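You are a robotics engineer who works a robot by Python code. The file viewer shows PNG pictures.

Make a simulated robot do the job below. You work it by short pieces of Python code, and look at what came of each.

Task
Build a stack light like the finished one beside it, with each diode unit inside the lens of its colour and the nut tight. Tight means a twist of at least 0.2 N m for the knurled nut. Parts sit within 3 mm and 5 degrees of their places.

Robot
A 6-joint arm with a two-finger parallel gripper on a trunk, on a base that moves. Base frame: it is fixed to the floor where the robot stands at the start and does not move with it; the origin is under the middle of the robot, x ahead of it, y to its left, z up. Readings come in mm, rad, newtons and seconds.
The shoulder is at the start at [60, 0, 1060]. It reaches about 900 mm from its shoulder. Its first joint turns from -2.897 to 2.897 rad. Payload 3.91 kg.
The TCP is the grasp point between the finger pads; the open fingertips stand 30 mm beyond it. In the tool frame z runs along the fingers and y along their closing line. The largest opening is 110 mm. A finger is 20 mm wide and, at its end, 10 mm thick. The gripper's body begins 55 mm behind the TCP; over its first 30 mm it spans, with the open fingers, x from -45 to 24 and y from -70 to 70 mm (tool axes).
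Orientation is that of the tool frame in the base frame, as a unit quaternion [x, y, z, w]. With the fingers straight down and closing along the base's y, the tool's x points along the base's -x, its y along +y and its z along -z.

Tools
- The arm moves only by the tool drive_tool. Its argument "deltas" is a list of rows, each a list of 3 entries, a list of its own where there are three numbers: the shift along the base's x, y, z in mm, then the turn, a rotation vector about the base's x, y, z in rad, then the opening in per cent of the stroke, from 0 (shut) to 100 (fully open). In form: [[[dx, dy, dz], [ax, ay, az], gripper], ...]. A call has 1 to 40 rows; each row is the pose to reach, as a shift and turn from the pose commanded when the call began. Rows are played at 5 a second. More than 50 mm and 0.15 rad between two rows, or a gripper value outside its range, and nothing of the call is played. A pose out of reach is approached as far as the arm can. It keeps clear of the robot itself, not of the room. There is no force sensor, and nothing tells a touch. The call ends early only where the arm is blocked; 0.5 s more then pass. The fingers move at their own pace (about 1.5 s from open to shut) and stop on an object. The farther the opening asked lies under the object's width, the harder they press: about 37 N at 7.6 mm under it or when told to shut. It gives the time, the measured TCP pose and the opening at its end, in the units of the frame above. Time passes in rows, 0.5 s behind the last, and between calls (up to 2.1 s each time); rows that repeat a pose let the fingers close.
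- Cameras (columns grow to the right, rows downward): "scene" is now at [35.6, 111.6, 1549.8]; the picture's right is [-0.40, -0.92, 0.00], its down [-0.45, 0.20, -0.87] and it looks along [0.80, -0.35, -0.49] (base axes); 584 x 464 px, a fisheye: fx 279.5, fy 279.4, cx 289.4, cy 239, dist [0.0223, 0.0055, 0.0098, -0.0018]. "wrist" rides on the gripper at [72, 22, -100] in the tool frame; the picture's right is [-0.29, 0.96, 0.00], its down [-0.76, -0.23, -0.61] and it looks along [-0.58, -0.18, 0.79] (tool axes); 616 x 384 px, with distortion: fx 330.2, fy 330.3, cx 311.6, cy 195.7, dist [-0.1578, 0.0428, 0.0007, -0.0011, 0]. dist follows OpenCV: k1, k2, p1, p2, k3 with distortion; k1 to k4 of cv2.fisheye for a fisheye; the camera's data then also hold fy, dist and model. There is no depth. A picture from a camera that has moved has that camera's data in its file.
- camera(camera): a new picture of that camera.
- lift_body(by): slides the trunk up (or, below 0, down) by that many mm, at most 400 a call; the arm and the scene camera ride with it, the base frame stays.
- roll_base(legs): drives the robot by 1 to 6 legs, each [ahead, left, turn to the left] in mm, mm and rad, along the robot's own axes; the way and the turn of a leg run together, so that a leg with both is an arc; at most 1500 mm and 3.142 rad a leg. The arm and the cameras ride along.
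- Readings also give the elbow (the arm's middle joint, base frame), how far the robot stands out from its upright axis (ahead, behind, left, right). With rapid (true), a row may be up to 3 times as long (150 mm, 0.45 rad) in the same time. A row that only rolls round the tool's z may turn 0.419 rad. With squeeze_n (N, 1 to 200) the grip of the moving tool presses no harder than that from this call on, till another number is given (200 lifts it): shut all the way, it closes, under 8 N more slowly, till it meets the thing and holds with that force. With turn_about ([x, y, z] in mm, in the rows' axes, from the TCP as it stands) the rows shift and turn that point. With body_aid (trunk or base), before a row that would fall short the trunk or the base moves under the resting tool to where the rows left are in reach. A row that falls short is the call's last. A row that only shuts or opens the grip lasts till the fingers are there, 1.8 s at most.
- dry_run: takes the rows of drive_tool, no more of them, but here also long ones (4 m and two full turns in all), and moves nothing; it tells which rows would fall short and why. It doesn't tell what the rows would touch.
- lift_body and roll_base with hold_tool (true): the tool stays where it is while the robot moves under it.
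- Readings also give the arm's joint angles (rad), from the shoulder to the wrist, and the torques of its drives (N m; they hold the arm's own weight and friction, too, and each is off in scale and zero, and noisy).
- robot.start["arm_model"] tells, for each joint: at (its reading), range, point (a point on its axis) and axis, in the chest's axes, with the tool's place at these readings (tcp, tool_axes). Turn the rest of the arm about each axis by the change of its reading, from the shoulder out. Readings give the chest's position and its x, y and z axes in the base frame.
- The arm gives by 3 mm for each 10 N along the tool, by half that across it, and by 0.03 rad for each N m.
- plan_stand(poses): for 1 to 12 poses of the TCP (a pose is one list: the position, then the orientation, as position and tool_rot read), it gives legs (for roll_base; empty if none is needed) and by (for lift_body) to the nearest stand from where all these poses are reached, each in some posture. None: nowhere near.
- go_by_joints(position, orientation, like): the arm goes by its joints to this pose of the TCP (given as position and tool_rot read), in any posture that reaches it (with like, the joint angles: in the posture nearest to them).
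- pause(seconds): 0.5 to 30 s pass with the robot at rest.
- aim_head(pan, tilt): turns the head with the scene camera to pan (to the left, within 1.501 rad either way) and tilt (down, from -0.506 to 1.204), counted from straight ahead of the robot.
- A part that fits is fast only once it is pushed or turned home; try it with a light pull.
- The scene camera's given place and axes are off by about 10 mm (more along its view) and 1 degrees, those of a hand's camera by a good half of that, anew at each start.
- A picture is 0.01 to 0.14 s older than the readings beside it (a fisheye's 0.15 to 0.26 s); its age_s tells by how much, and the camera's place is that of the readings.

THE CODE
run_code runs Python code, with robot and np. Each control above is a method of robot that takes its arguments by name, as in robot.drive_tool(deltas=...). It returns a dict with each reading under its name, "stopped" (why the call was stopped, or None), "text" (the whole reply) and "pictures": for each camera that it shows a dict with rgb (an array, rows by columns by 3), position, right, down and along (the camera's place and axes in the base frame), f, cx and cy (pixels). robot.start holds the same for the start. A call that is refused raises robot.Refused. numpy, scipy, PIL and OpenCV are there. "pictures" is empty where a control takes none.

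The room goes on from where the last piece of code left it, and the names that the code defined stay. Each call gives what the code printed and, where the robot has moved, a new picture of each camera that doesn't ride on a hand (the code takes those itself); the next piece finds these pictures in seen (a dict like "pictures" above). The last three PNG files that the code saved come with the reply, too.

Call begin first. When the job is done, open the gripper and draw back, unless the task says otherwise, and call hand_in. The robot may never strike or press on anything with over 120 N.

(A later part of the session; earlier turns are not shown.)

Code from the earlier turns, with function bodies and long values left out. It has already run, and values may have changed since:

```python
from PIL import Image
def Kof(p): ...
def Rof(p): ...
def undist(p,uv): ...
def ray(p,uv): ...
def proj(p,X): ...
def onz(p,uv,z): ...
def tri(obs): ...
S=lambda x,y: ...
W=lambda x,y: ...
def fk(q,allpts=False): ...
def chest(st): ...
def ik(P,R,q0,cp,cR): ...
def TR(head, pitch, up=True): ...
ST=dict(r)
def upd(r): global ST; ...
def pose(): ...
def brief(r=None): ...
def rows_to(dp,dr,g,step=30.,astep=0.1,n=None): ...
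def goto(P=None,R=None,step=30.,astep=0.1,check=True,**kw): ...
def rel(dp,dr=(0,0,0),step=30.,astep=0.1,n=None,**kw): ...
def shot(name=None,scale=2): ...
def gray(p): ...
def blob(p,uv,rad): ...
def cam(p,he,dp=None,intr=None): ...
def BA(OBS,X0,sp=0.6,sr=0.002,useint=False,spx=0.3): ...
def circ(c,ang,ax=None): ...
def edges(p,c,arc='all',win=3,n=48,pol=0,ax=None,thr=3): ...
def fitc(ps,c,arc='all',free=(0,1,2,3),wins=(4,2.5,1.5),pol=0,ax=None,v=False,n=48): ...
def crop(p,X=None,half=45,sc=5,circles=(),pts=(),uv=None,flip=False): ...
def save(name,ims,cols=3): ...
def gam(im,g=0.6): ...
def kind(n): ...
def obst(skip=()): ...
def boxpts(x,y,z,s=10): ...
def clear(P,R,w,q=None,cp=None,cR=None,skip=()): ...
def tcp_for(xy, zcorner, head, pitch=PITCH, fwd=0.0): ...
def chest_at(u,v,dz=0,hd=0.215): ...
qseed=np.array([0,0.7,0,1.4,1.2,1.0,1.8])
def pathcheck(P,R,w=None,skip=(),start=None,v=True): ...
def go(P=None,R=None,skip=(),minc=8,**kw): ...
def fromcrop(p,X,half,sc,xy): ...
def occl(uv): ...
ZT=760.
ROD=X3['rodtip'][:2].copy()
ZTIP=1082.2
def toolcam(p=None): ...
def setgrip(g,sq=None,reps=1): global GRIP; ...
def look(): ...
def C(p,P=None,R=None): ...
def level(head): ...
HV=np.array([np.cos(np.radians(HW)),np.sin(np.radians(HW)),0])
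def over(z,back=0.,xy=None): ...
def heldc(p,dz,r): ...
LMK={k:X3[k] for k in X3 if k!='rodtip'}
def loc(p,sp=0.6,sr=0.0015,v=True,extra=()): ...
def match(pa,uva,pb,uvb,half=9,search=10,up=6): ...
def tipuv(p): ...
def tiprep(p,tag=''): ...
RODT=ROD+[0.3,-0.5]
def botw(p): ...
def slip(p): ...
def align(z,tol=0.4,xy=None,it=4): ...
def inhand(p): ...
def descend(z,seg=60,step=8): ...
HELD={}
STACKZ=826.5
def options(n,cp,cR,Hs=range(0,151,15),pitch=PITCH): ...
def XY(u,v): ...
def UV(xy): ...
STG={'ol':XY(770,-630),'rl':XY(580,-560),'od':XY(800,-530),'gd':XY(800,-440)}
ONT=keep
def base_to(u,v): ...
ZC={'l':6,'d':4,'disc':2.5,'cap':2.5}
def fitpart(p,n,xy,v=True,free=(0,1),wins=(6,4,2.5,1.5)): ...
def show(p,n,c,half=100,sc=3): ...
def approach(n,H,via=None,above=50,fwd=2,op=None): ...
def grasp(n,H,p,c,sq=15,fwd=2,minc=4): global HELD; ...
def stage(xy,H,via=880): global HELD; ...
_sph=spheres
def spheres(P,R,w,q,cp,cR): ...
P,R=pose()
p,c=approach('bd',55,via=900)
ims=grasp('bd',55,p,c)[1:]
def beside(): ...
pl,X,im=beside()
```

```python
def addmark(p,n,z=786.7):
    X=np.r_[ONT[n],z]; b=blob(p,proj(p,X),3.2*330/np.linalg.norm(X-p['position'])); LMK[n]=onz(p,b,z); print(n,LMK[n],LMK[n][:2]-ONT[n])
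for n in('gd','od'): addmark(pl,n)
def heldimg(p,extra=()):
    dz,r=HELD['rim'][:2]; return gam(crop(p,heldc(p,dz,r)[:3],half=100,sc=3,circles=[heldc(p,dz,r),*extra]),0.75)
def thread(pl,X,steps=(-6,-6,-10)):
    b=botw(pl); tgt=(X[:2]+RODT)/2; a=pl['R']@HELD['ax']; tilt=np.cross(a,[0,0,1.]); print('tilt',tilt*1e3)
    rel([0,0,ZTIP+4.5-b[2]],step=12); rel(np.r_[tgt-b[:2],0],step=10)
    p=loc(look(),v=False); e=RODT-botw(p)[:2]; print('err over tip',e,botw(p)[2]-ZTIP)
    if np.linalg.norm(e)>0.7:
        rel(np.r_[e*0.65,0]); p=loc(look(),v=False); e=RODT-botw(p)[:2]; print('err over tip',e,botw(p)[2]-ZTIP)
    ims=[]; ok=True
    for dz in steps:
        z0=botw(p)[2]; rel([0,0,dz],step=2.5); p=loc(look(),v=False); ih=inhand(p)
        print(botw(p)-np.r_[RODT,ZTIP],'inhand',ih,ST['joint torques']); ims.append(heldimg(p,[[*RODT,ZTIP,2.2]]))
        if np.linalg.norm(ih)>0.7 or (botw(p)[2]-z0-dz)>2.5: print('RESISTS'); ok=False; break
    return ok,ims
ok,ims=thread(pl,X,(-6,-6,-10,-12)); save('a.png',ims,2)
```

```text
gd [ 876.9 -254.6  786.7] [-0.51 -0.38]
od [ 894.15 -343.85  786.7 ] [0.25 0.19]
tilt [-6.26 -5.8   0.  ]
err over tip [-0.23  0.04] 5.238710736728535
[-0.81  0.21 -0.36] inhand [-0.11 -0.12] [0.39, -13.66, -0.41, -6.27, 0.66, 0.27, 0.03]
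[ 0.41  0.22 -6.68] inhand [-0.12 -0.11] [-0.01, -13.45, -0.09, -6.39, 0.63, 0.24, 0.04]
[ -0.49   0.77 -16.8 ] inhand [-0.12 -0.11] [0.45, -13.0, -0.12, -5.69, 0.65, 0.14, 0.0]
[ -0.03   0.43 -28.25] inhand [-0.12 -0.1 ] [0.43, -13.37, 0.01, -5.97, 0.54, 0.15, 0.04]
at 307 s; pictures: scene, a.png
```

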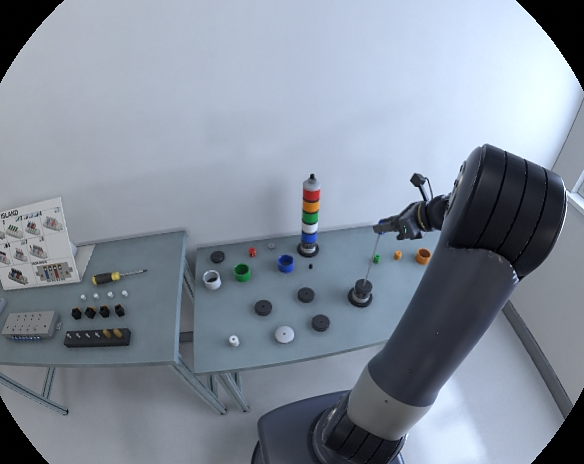

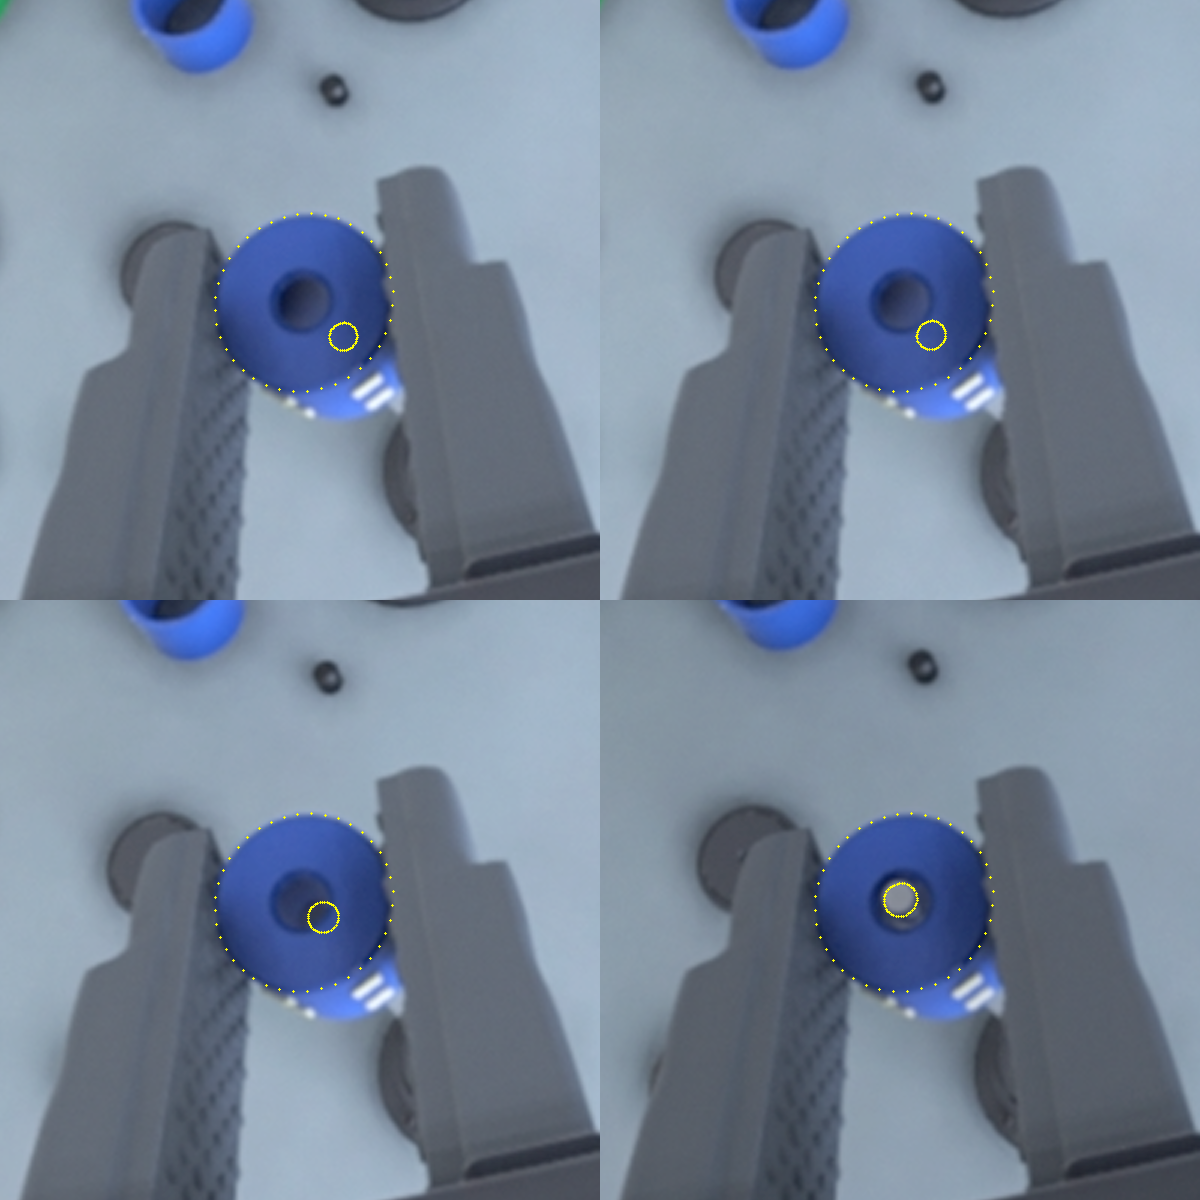

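```python
def seat(z,extra=0.):
    p=descend(z+8)
    assert np.linalg.norm(inhand(p))<1.2
    rel([0,0,z-extra-botw(p)[2]],step=3); p=loc(look(),v=False); print('seat',botw(p)-np.r_[RODT,z],'inhand',inhand(p),ST['joint torques'])
    return p
def release(top):
    global HELD,STACKZ
    dz,r,arc,pol=HELD['rim']; h=HELD['h']
    setgrip((2*HELD['r']+16)/1.1); HELD={}; p=loc(look(),v=False)
    c=fitc([p],[*ROD,top-h+dz,r],arc,free=(0,1),v=False); cz=fitc([p],c,arc,free=(0,1,2),v=False,wins=(2,1.5)); print('released at',c[:2]-ROD,'z by size',(cz[2]-c[2]).round(1))
    im=gam(crop(p,c[:3],half=100,sc=3,circles=[c]),0.75)
    rel(np.r_[-75*HV[:2],10]); STACKZ=top
    p=look(); 
    return [im,gam(crop(p,np.r_[ROD,top-h],half=100,sc=3),0.75)]
def up(z=1170):
    P,R=pose(); go(np.r_[P[:2],z],R)
p=seat(826.7); ims=release(826.7+26.5)
up()
p,c=approach('bl',45,via=1170); ims.append(show(p,'bl',c)); save('a.png',ims,3)
```

```text
bottom [  -0.15    0.53 1054.17] inhand [-0.13 -0.1 ] tau [0.43, -13.37, 0.01, -5.97, 0.54, 0.15, 0.04]
  bottom [ -0.17   0.55 992.19] inhand [-0.16 -0.03] tau [1.23, -14.32, -0.05, -5.08, 0.2, -0.01, 0.07]
  bottom [  0.14   0.68 932.62] inhand [-0.17 -0.02] tau [1.51, -15.48, -0.44, -4.9, 0.59, -0.34, 0.04]
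  bottom [  0.21   0.6  873.39] inhand [-0.19  0.05] tau [1.54, -16.98, 0.14, -4.23, 0.46, -0.16, 0.03]
  bottom [  0.2    0.62 834.36] inhand [0.04 0.01] tau [1.64, -18.03, -0.43, -4.13, 0.61, -0.24, 0.05]
seat [ 0.26  0.44 -0.57] inhand [0.09 0.15] [1.96, -17.91, 0.01, -4.3, 0.68, -0.14, 0.03]
released at [ 0.36 -0.18] z by size -1.9
[848.78  82.14 796.    28.  ] n 48 med 0.15
moved by [0.16 0.35]
at 331 s; pictures: scene, a.png
```

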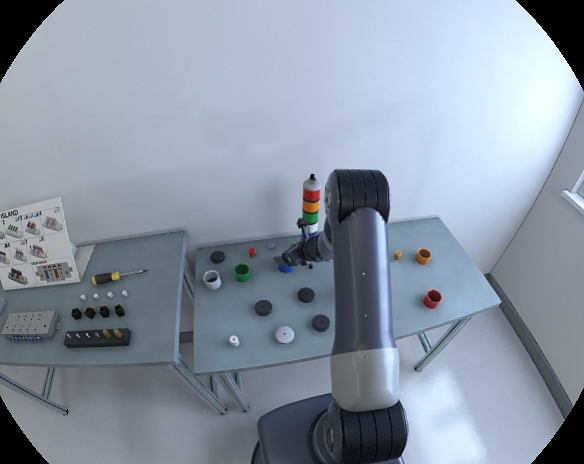

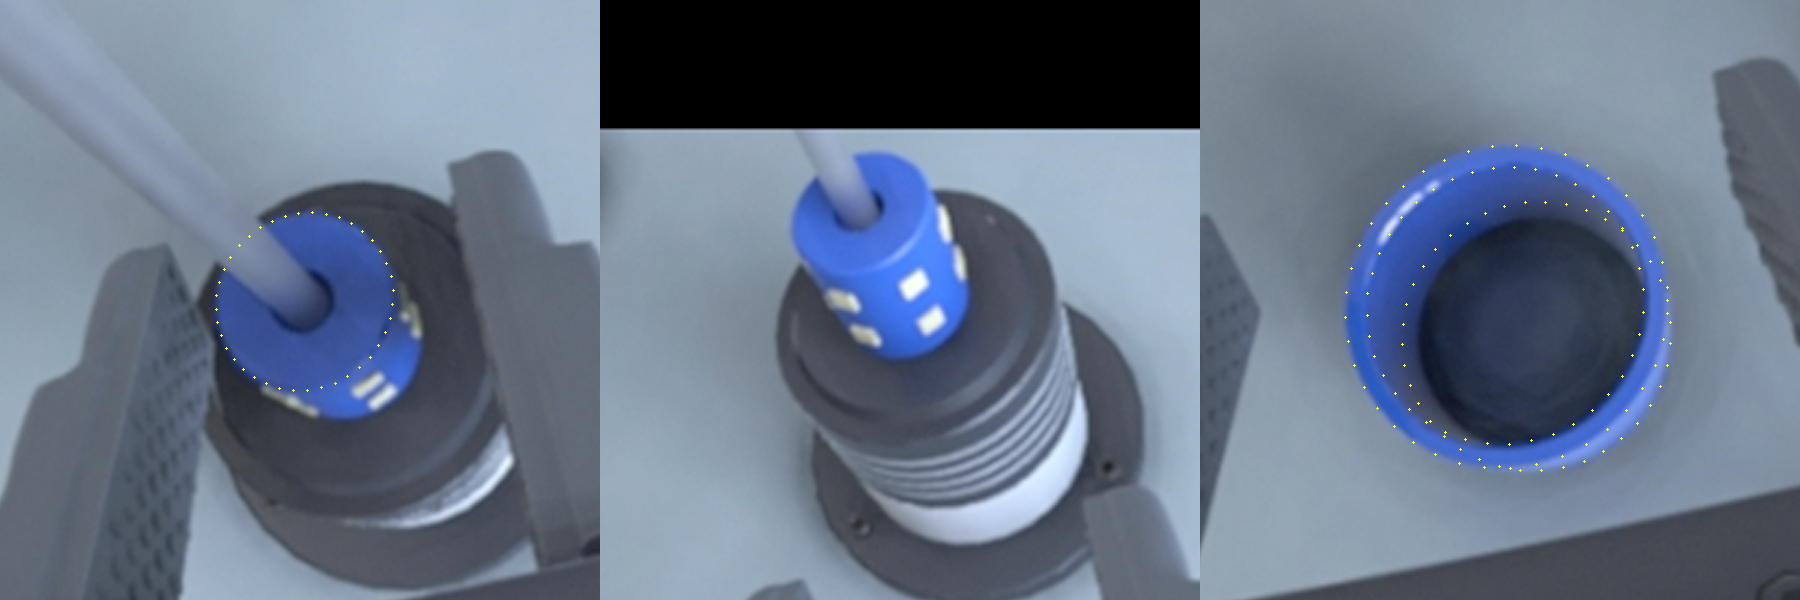

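```python
RODT=np.array([716.95,-168.25])
ims=grasp('bl',45,p,c)[1:]
up()
def lensdown(zseat):
    P,R=over(ZTIP+15); go(np.r_[P[:2],1170],R); go(P,R,skip=('rod',))
    p=loc(look(),v=False); print('over tip',botw(p)-np.r_[RODT,ZTIP],inhand(p))
    p=descend(zseat+9,seg=130,step=15)
    return p
def lenscheck(p,zseat):
    cd=fitc([p],[*RODT,zseat+3+26.5,12],'all',free=(0,1),v=True)
    print('lens vs diode',botw(p)[:2]-cd[:2],'vs RODT',botw(p)[:2]-RODT,'height',botw(p)[2]-zseat)
    return cd,gam(crop(p,heldc(p,30,28)[:3],half=100,sc=4,circles=[heldc(p,0,24),cd,[*cd[:2],zseat+3,22]]),0.6)
p=lensdown(823.8); cd,im=lenscheck(p,823.8); save('a.png',ims,2); save('b.png',[im],1)
```

```text
clear ((26.9, 'body', 'tip'), 3.485943473821931e-13)
[850.51  82.23 796.    28.  ] n 48 med 0.11
last step [ 1.24 -0.99 -6.35]
[849.5   80.71 796.    28.  ] n 48 med 0.09
width 55.0 bot [-16.49   0.63  31.85] z by size -0.53 corner z 6.054140691784369
inhand [-0.05 -0.04]
over tip [-0.51 -1.06 12.88] [-0.05 -0.09]
  bottom [  -0.53   -1.04 1095.13] inhand [-0.04 -0.09] tau [-0.15, -13.27, -0.22, -5.83, 0.68, 0.07, 0.03]
  bottom [  0.3   -1.06 966.36] inhand [-0.07  0.01] tau [0.63, -15.33, -0.18, -4.45, 0.47, 0.36, 0.05]
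  bottom [ -0.06  -1.62 835.56] inhand [-0.02 -0.06] tau [-0.16, -17.61, -0.1, -3.26, 0.28, 0.64, 0.05]
  bottom [ -0.3   -0.17 832.72] inhand [-0.02 -0.05] tau [0.26, -17.77, -0.12, -2.99, 0.39, 0.67, 0.02]
[ 716.64 -168.41  853.3    12.  ] n 32 med 0.14
lens vs diode [ 0.01 -0.01] vs RODT [-0.3  -0.17] height 8.918132397079603
at 351 s; pictures: scene, a.png, b.png
```

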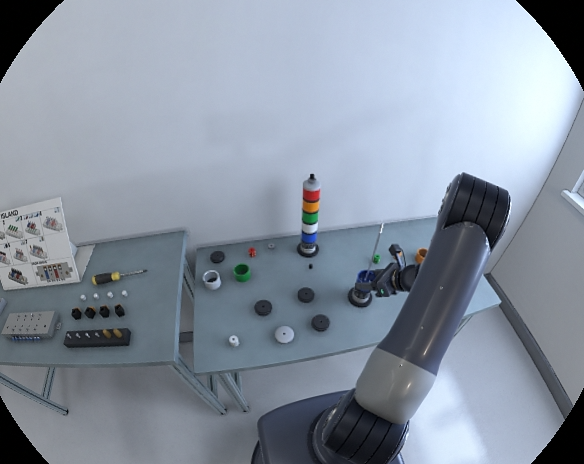

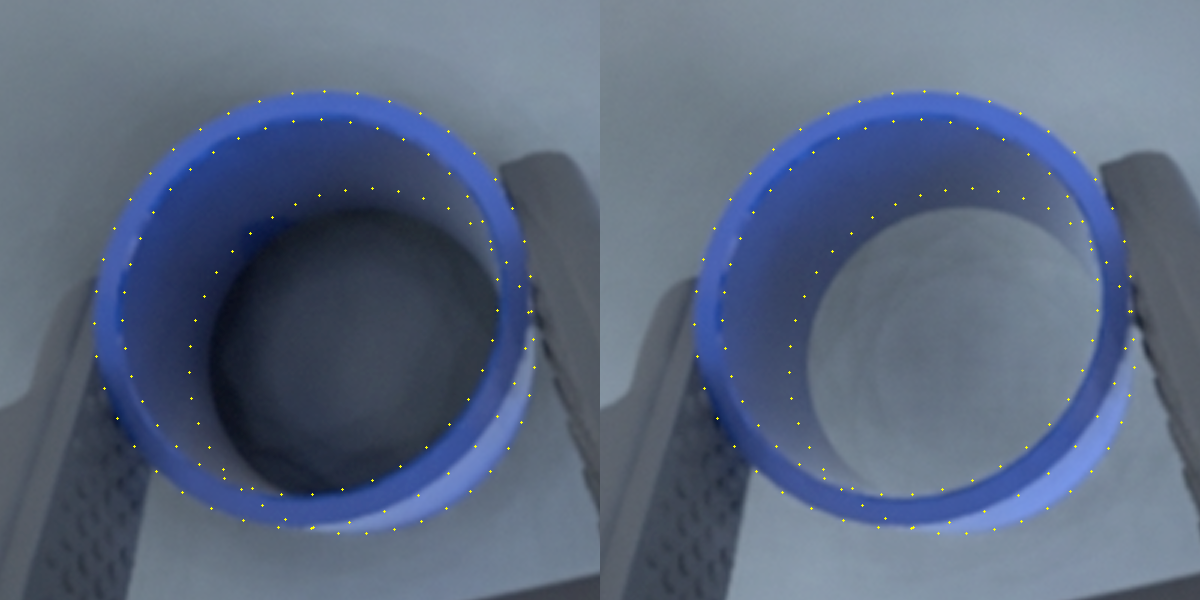

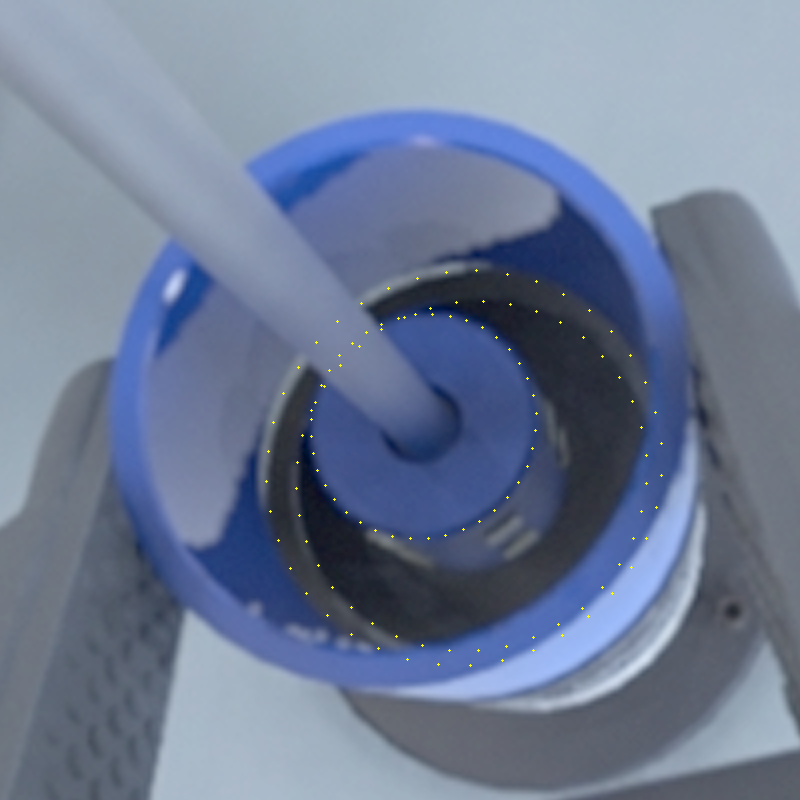

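```python
def lensseat(p,cd,zseat):
    e=(cd[:2]+RODT)/2-botw(p)[:2]
    rel(np.r_[e*0.8 if np.linalg.norm(e)>0.5 else [0,0],-3],step=3)
    rel([0,0,zseat-0.3-botw(p)[2]+3],step=2); p=loc(look(),v=False); print('seat',botw(p)-np.r_[RODT,zseat],'inhand',inhand(p),ST['joint torques'])
    return p
p=lensseat(p,cd,823.8); ims=release(859.8)
up()
print(options('d2',*chest(ST)),options('d1',*chest(ST)),options('d3',*chest(ST)))
p,c=approach('d1',60,via=1170,fwd=1); ims.append(show(p,'d1',c)); save('a.png',ims,3)
```

```text
seat [-0.05 -0.01 -0.15] inhand [-0.03 -0.04] [0.95, -17.38, -0.1, -2.09, 0.14, 0.49, 0.03]
released at [ 0.2  -0.52] z by size -0.2
[(30, 18), (45, 18), (60, 9)] [(60, 33), (75, 29), (90, 10)] [(0, 18), (45, 18), (60, 18), (75, 18), (90, 18), (105, 32), (120, 33), (135, 26)]
[618.12 -30.11 772.3   28.  ] n 48 med 0.13
moved by [ 1.06 -0.07]
at 365 s; pictures: scene, a.png
```

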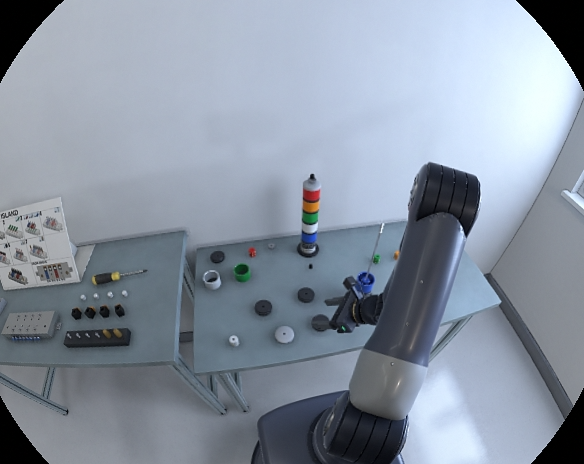

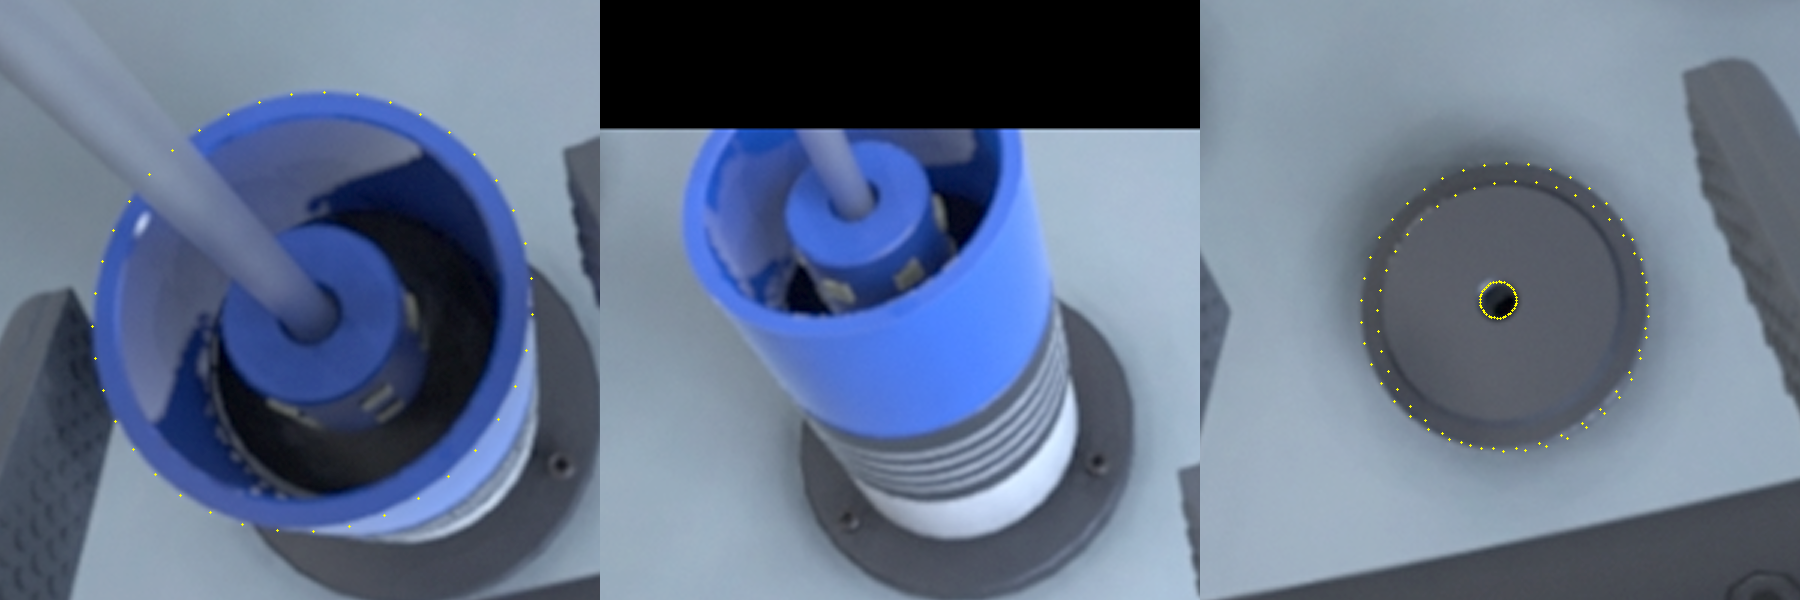

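```python
ZC['disc']=3.3; ZC['cap']=3.3
ims=grasp('d1',60,p,c,sq=20,fwd=0.5)[1:]
up()
pl,X,im=beside(); ims.append(im); save('a.png',ims,3)
```

```text
clear ((34.2, 'body', 'table'), 3.2792089601997756e-13)
[618.23 -30.17 772.3   28.  ] n 48 med 0.25
last step [-1.48 -0.67 -4.86]
[618.01 -29.81 772.3   28.  ] n 48 med 0.1
width 54.8 bot [-12.83   0.57  32.06] z by size 0.29 corner z 3.4837505788118506
inhand [-0.05 -0.06]
loc ['d3', 'cap', 'wd', 'gd', 'od'] [-0.21  0.6  -0.18] [1.41 1.19 1.5 ] rms 0.11 sd [0.5  0.54 0.32]
tip [299.22  83.56] 0.9 vs RODT [0.18 0.16] inhand [-0.02 -0.05]
at 379 s; pictures: scene, a.png
```

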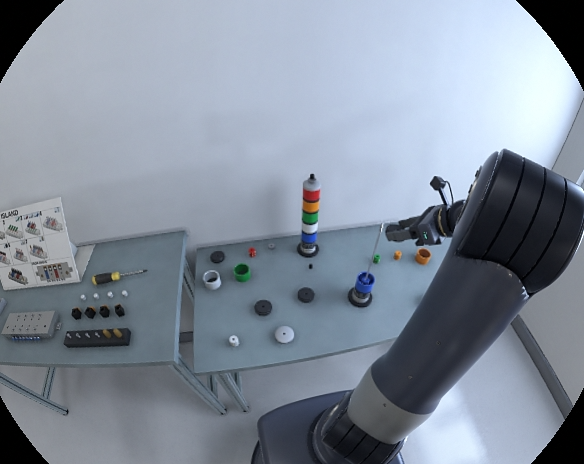

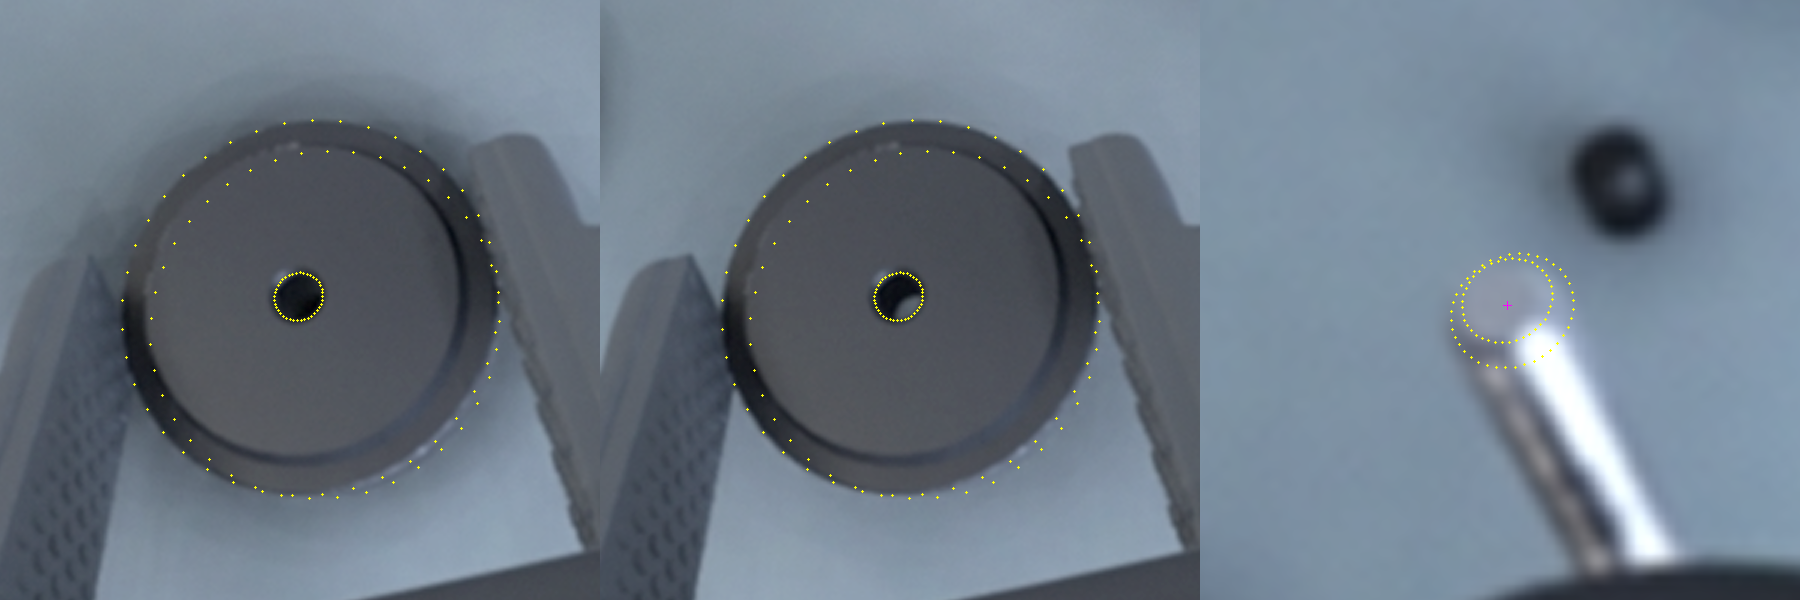

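```python
ok,ims=thread(pl,X,(-6,-6,-10)); ims=ims[-1:]
if ok:
    p=seat(857.5); ims+=release(872.5); up()
    print(options('wd',*chest(ST)))
    p,c=approach('wd',90,via=1170); ims.append(show(p,'wd',c))
save('a.png',ims,2)
```

```text
tilt [-0.87  4.7   0.  ]
err over tip [-0.68  0.87] 4.894316042544688
err over tip [-0.42  0.49] 5.212943692841009
[-0.06 -0.94 -0.22] inhand [-0.03 -0.02] [0.3, -12.92, -0.22, -6.43, 0.73, 0.19, -0.03]
[-0.25 -0.42 -7.41] inhand [-0.03 -0.04] [0.49, -12.87, -0.03, -6.03, 0.7, 0.07, 0.0]
[  0.45  -0.62 -17.4 ] inhand [-0.04 -0.02] [1.35, -12.94, -0.14, -6.34, 0.56, -0.48, -0.01]
  bottom [   0.37   -0.67 1064.8 ] inhand [-0.04 -0.02] tau [1.35, -12.94, -0.14, -6.34, 0.56, -0.48, -0.01]
  bottom [   0.37   -0.19 1006.  ] inhand [-0.04  0.03] tau [0.67, -14.24, -0.18, -5.77, 0.63, -0.04, 0.05]
  bottom [  0.3    0.25 944.65] inhand [-0.05  0.05] tau [0.1, -15.3, -0.29, -4.89, 0.61, 0.4, -0.04]
  bottom [  0.04   0.02 885.33] inhand [-0.04  0.06] tau [0.85, -16.97, -0.16, -3.33, 0.51, 0.48, -0.02]
  bottom [  0.46   0.24 865.42] inhand [-0.04  0.06] tau [0.42, -18.2, -0.1, -4.29, 0.61, 0.48, 0.04]
seat [0.6  0.14 0.61] inhand [-0.04  0.06] [0.46, -17.05, -0.38, -4.46, 0.63, 0.43, -0.04]
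released at [ 0.4  -0.87] z by size -1.9
[(0, 36), (75, 29), (90, 34), (105, 22), (120, 26), (135, 24), (150, 26)]
[546.86 225.32 786.5   12.  ] n 48 med 0.06
moved by [ 0.84 -0.15]
at 412 s; pictures: scene, a.png
```

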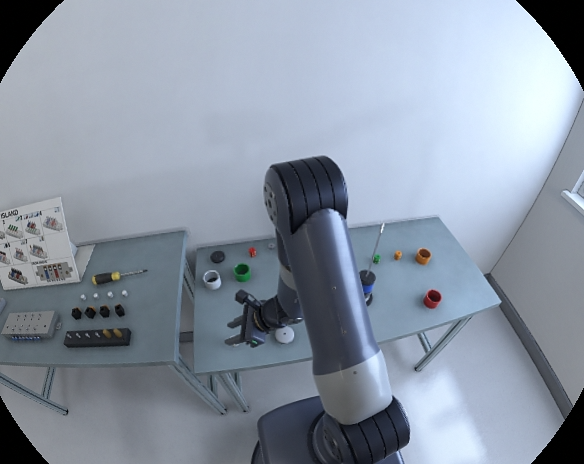

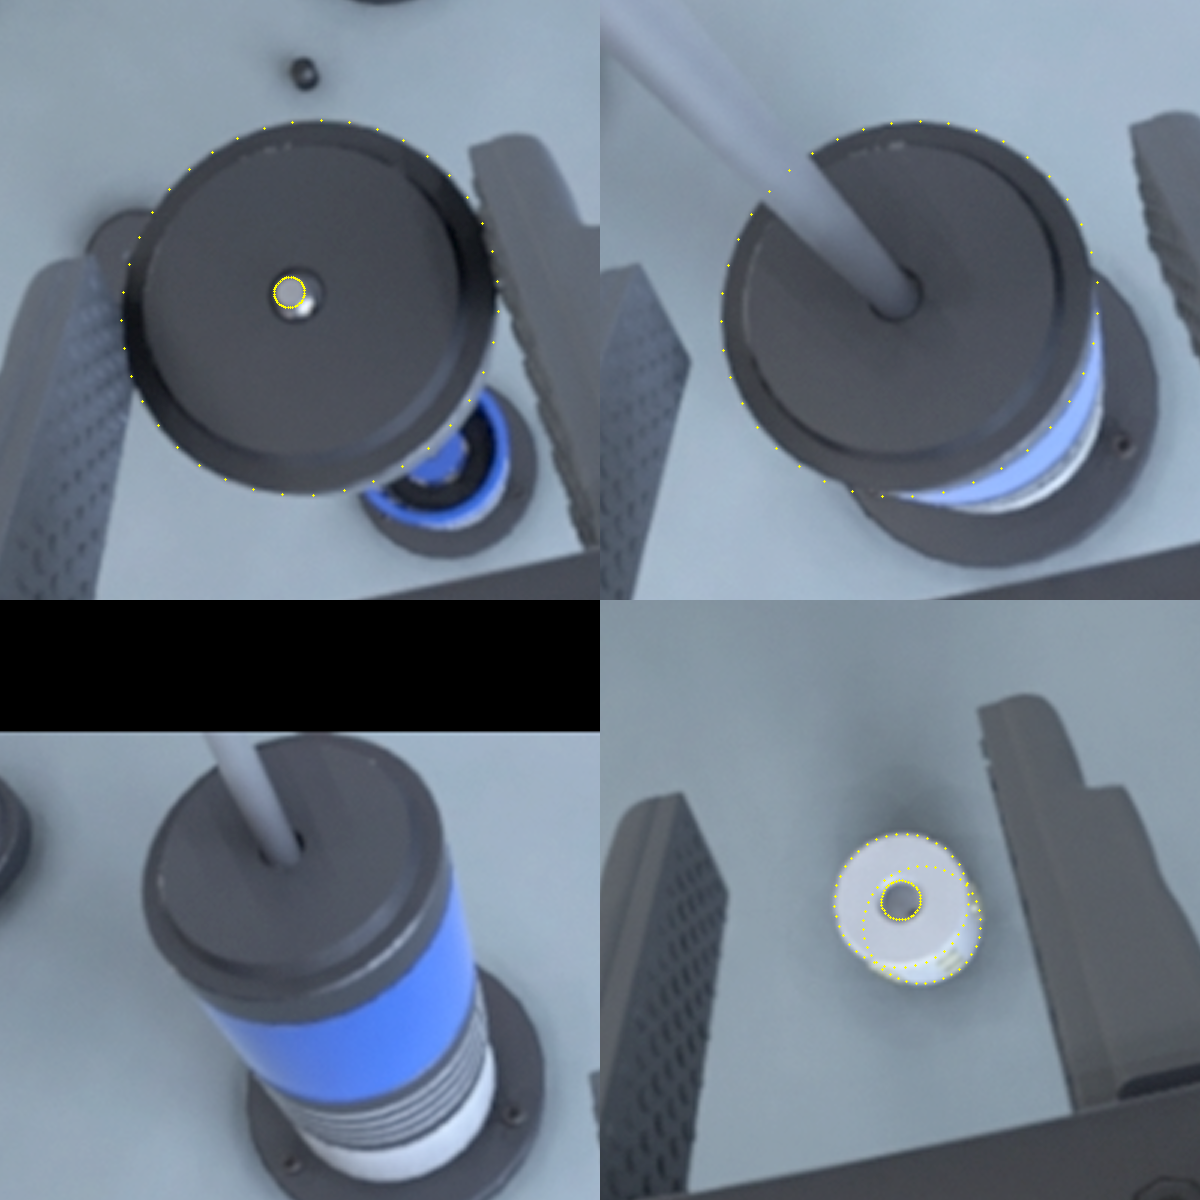

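```python
ims=grasp('wd',90,p,c)[2:]; up()
pl,X,im=beside(); ims.append(im)
assert np.linalg.norm(X[:2]-RODT)<1.5
ok,i2=thread(pl,X,(-6,-6,-10,-12)); ims+=i2[-1:]
if ok:
    p=seat(872.5); ims+=release(899); up()
    print(options('wl',*chest(ST),Hs=range(45,130,10)))
save('a.png',ims,3)
```

```text
clear ((32.6, 'body', 'd3'), 4.582384643496981e-13)
[547.18 226.46 786.5   12.  ] n 48 med 0.08
last step [ 0.27 -0.01 -7.84]
[547.62 226.2  786.5   12.  ] n 48 med 0.15
width 23.0 bot [-13.38   0.46  30.98] z by size -1.76 corner z 3.160184230323125
inhand [-0.04 -0.03]
loc ['d2', 'd3', 'cap', 'gd', 'od'] [-0.49  0.1   0.06] [0.82 0.43 2.07] rms 0.07 sd [0.46 0.42 0.27]
tip [302.34 103.25] 0.91 vs RODT [0.28 0.25] inhand [0.13 0.03]
tilt [-2.68  2.82  0.  ]
err over tip [0.6  0.56] 3.17881905374702
err over tip [-0.09 -0.75] 4.220289900712487
[ 0.2   0.54 -2.04] inhand [0.13 0.04] [0.42, -12.87, -0.34, -6.2, 0.71, 0.11, -0.02]
[ 0.38 -0.13 -7.98] inhand [0.16 0.03] [-0.14, -13.27, -0.32, -6.34, 0.62, 0.15, 0.08]
[  0.49   0.08 -18.52] inhand [0.16 0.04] [0.0, -13.41, -0.31, -6.18, 0.74, 0.18, 0.01]
[ -0.57   0.02 -29.24] inhand [0.15 0.05] [0.94, -13.97, 0.13, -5.77, 0.73, 0.09, -0.01]
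  bottom [  -0.5     0.02 1052.95] inhand [0.16 0.04] tau [0.94, -13.97, 0.13, -5.77, 0.73, 0.09, -0.01]
  bottom [  0.2    0.95 992.37] inhand [0.26 0.07] tau [-0.83, -14.46, -0.3, -5.27, 0.68, 0.39, 0.05]
  bottom [  0.1    0.29 932.9 ] inhand [0.24 0.01] tau [2.13, -16.31, -0.23, -4.39, 0.49, 0.1, -0.02]
  bottom [ -0.03   0.41 880.98] inhand [ 0.22 -0.04] tau [0.88, -16.23, -0.3, -3.32, 0.24, 0.23, 0.03]
seat [-0.21  0.64 -0.16] inhand [0.22 0.06] [0.92, -16.29, -0.13, -2.75, 0.04, 0.39, 0.06]
released at [0.18 0.81] z by size 1.0
[(45, 16)]
at 452 s; pictures: scene, a.png
```

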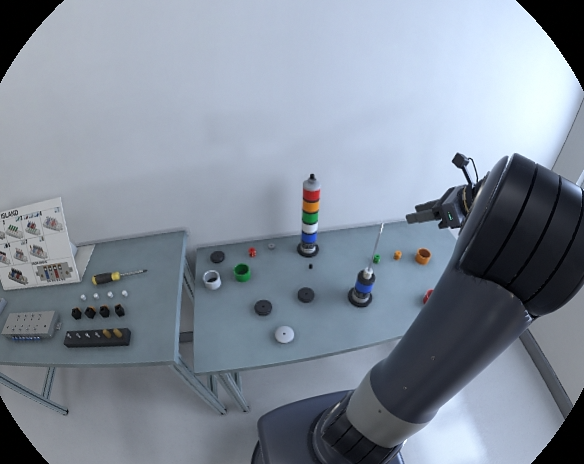

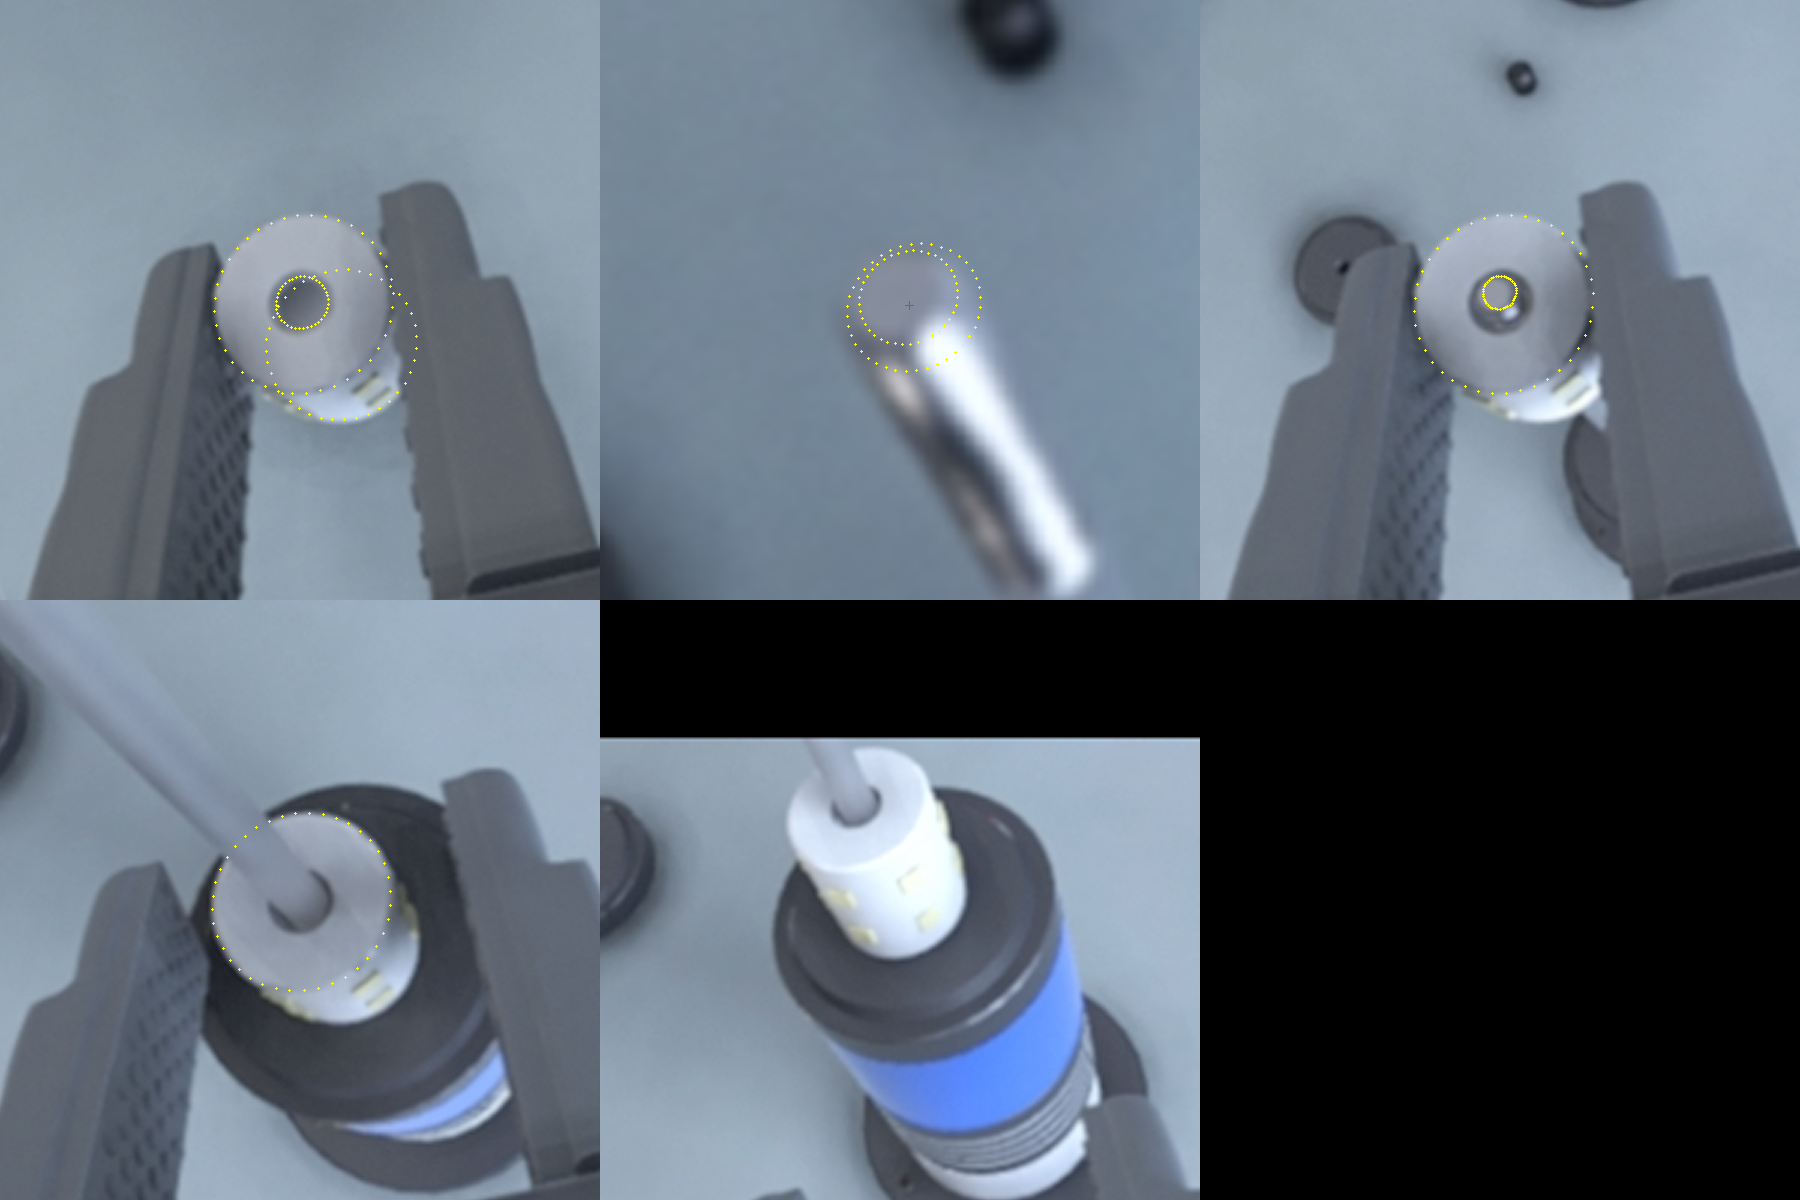

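```python
cp,cR=chest(ST)
for zc in (6,15):
  for H in (45,50,55,60,70,90,110):
    P,R=tcp_for(ONT['wl'],ZT+zc,H,fwd=1); q,e=ik(P,R,qseed,cp,cR); q2,e2=ik(P+[0,0,200],R,qseed,cp,cR); q3,e3=ik(P+[0,0,380],R,qseed,cp,cR)
    print(zc,H,q[3:],q2[4:],q3[4:],round(e+e2+e3,1),clear(P,R,74,q,cp,cR,skip=('wl','table'))[:2])
```

```text
6 45 [1.4  2.67 0.29 0.33] [0.81 0.18 2.23] [0.23 0.6  2.83] 0.0 [(17.0, 'body', 'gl'), (17.1, 'finger', 'gl')]
6 50 [1.39 2.39 0.32 0.52] [0.99 0.26 1.97] [0.37 0.64 2.64] 0.0 [(10.0, 'body', 'gl'), (15.4, 'finger', 'gl')]
6 55 [1.37 2.15 0.36 0.68] [1.06 0.34 1.83] [0.48 0.69 2.48] 0.0 [(1.7, 'body', 'gl'), (14.6, 'finger', 'gl')]
6 60 [1.35 1.95 0.41 0.8 ] [1.08 0.43 1.74] [0.57 0.75 2.34] 0.0 [(0.9, 'body', 'gl'), (14.6, 'finger', 'gl')]
6 70 [1.27 1.62 0.53 0.96] [1.06 0.61 1.62] [0.69 0.91 2.12] 0.0 [(0.9, 'body', 'gl'), (17.2, 'finger', 'gl')]
6 90 [1.06 1.2  0.82 1.1 ] [0.97 0.97 1.47] [0.8  1.25 1.84] 0.0 [(0.9, 'body', 'gl'), (27.7, 'finger', 'gl')]
6 110 [0.76 0.95 1.15 1.12] [0.87 1.33 1.37] [0.84 1.62 1.7 ] 0.0 [(0.9, 'body', 'gl'), (33.8, 'finger', 'd4')]
15 45 [1.41 2.65 0.28 0.35] [0.73 0.19 2.3 ] [0.22 0.62 2.84] 0.0 [(19.7, 'finger', 'gl'), (22.4, 'body', 'gl')]
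15 50 [1.4  2.37 0.31 0.55] [0.92 0.27 2.04] [0.35 0.66 2.66] 0.0 [(14.6, 'body', 'gl'), (19.3, 'finger', 'gl')]
15 55 [1.38 2.12 0.35 0.71] [1.01 0.35 1.88] [0.47 0.71 2.5 ] 0.0 [(10.0, 'body', 'gl'), (19.5, 'finger', 'gl')]
15 60 [1.35 1.92 0.4  0.83] [1.04 0.44 1.78] [0.56 0.78 2.36] 0.0 [(9.9, 'body', 'gl'), (20.3, 'finger', 'gl')]
15 70 [1.28 1.6  0.53 0.98] [1.04 0.62 1.65] [0.68 0.92 2.14] 0.0 [(9.9, 'body', 'gl'), (23.7, 'finger', 'gl')]
15 90 [1.07 1.19 0.82 1.11] [0.96 0.98 1.49] [0.79 1.27 1.86] 0.0 [(9.9, 'body', 'gl'), (34.3, 'finger', 'gl')]
15 110 [0.77 0.95 1.16 1.13] [0.87 1.34 1.38] [0.84 1.64 1.72] 0.0 [(9.9, 'body', 'gl'), (37.8, 'finger', 'd4')]
at 452 s; pictures: none, as the robot has not moved
```

```python
ZC['l']=17
go((640,60,1170),TR(70,42))
p,c=approach('wl',70,via=1100,fwd=1); assert np.linalg.norm(c[:2]-ONT['wl'])<5
ims=grasp('wl',70,p,c,fwd=1); ZC['l']=6
up(1000); go((640,100,1190),TR(70,42))
def lensdown(zseat):
    P,R=over(ZTIP+15); go(np.r_[P[:2],1180],R); go(P,R,skip=('rod',))
    p=loc(look(),v=False); print('over tip',botw(p)-np.r_[RODT,ZTIP],inhand(p))
    p=descend(zseat+9,seg=130,step=15)
    return p
p=lensdown(870); cd,im=lenscheck(p,870); save('a.png',ims,3); save('b.png',[im],1)
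```

```text
[769.5  332.46 796.    28.  ] n 48 med 0.08
moved by [ 1.48 -1.42]
clear ((11.9, 'body', 'gl'), 4.979557492749719e-13)
[769.04 334.13 796.    28.  ] n 48 med 0.09
last step [ 0.39 -0.82 -7.14]
[769.54 333.81 796.    28.  ] n 48 med 0.1
width 54.6 bot [-23.55   0.36  41.87] z by size 0.84 corner z 18.015595930758195
inhand [-0.02 -0.02]
over tip [-2.53  2.45 13.16] [-0.   -0.01]
  bottom [  -2.46    2.42 1095.44] inhand [-0.   -0.01] tau [-0.26, -12.27, -0.2, -6.82, 0.64, 0.04, 0.04]
  bottom [ -1.85   0.69 965.63] inhand [-0.01  0.06] tau [-0.31, -15.48, -0.12, -4.7, 0.56, 0.31, 0.05]
  bottom [ -0.57   0.22 878.37] inhand [0.   0.03] tau [0.0, -16.6, -0.41, -3.61, 0.41, 0.51, 0.06]
[ 716.63 -167.04  899.5    12.  ] n 43 med 0.29
lens vs diode [-0.25 -0.99] vs RODT [-0.57  0.22] height 8.366421697323972
at 482 s; pictures: scene, a.png, b.png
```

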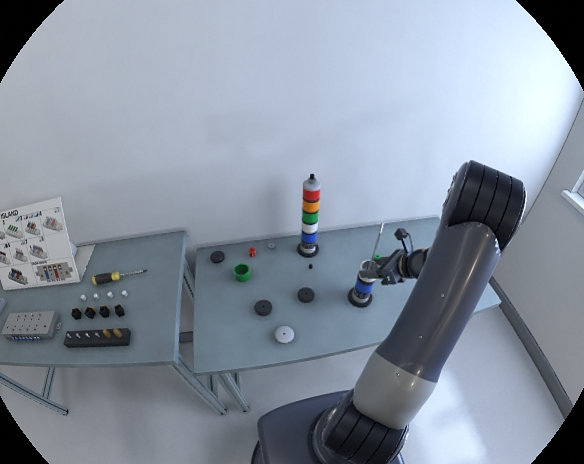

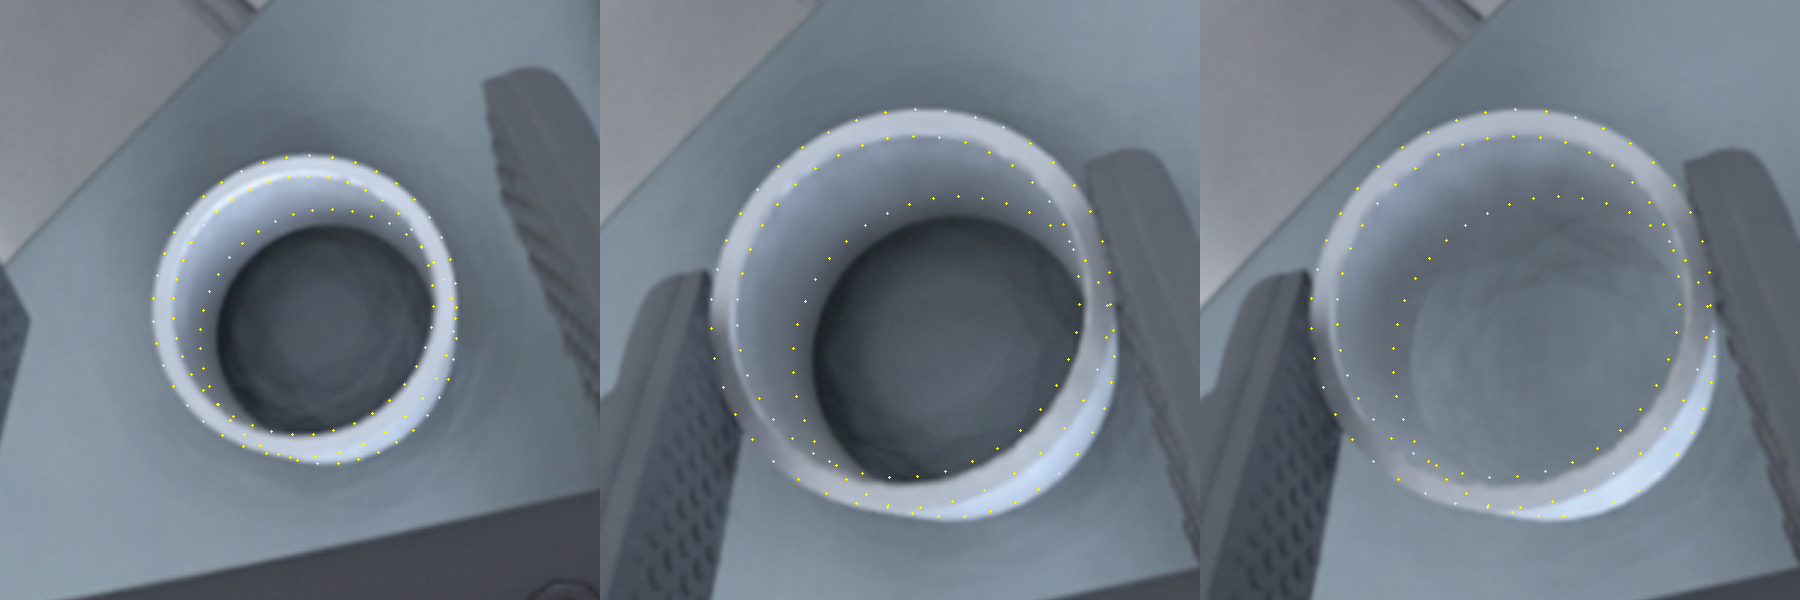

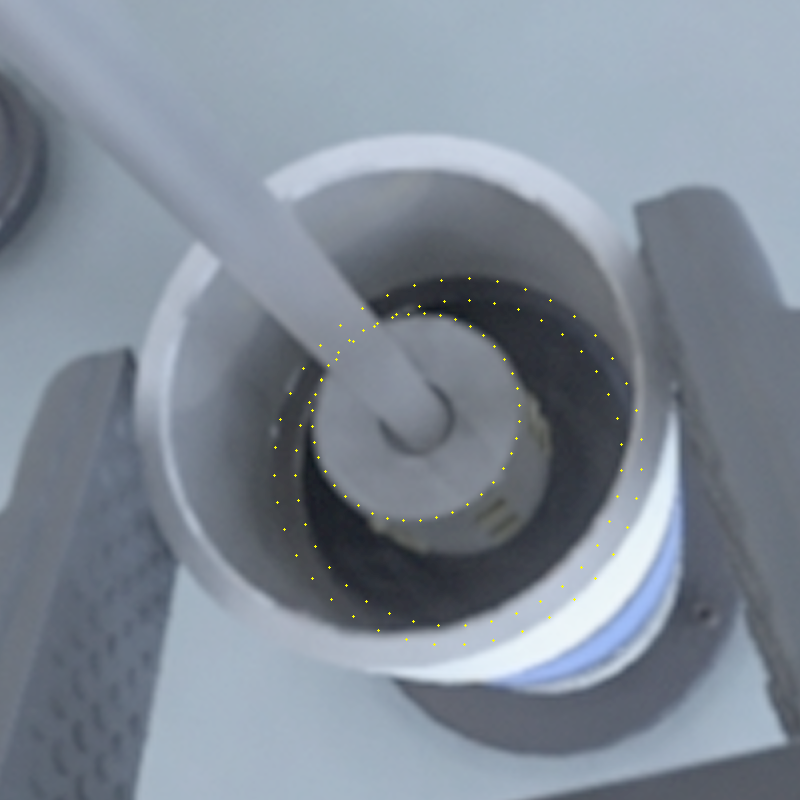

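```python
p=lensseat(p,cd,870); ims=release(906); up()
print(options('d2',*chest(ST),Hs=range(25,65,5)))
p,c=approach('d2',40,via=1170,fwd=0.5); assert np.linalg.norm(c[:2]-ONT['d2'])<4
ims+=grasp('d2',40,p,c,sq=20,fwd=0.5)[1:]; up()
pl,X,im=beside(); ims.append(im); save('a.png',ims,3)
```

```text
seat [-0.23  0.86  0.71] inhand [0.   0.03] [0.68, -16.45, 0.04, -3.74, 0.47, 0.65, -0.05]
released at [-0.46 -0.29] z by size -0.8
[(25, 33), (30, 33), (35, 33), (40, 33), (45, 31), (50, 23), (55, 15)]
[722.47  13.   772.3   28.  ] n 48 med 0.09
moved by [0.59 0.39]
clear ((34.2, 'body', 'table'), 4.468921573207533e-13)
[723.4  12.4 772.3  28. ] n 47 med 0.1
last step [ 1.56 -0.31 -4.36]
[722.85  10.63 772.3   28.  ] n 48 med 0.12
width 54.9 bot [-13.24   0.86  30.94] z by size -0.64 corner z 3.0356534177624326
inhand [-0.03  0.05]
loc ['d3', 'cap', 'gd', 'od'] [ 0.34  1.03 -0.62] [ 0.3  -0.65  2.22] rms 0.05 sd [0.49 0.53 0.32]
tip [301.66  83.03] 0.9 vs RODT [0.26 0.4 ] inhand [-0.03  0.12]
at 510 s; pictures: scene, a.png
```

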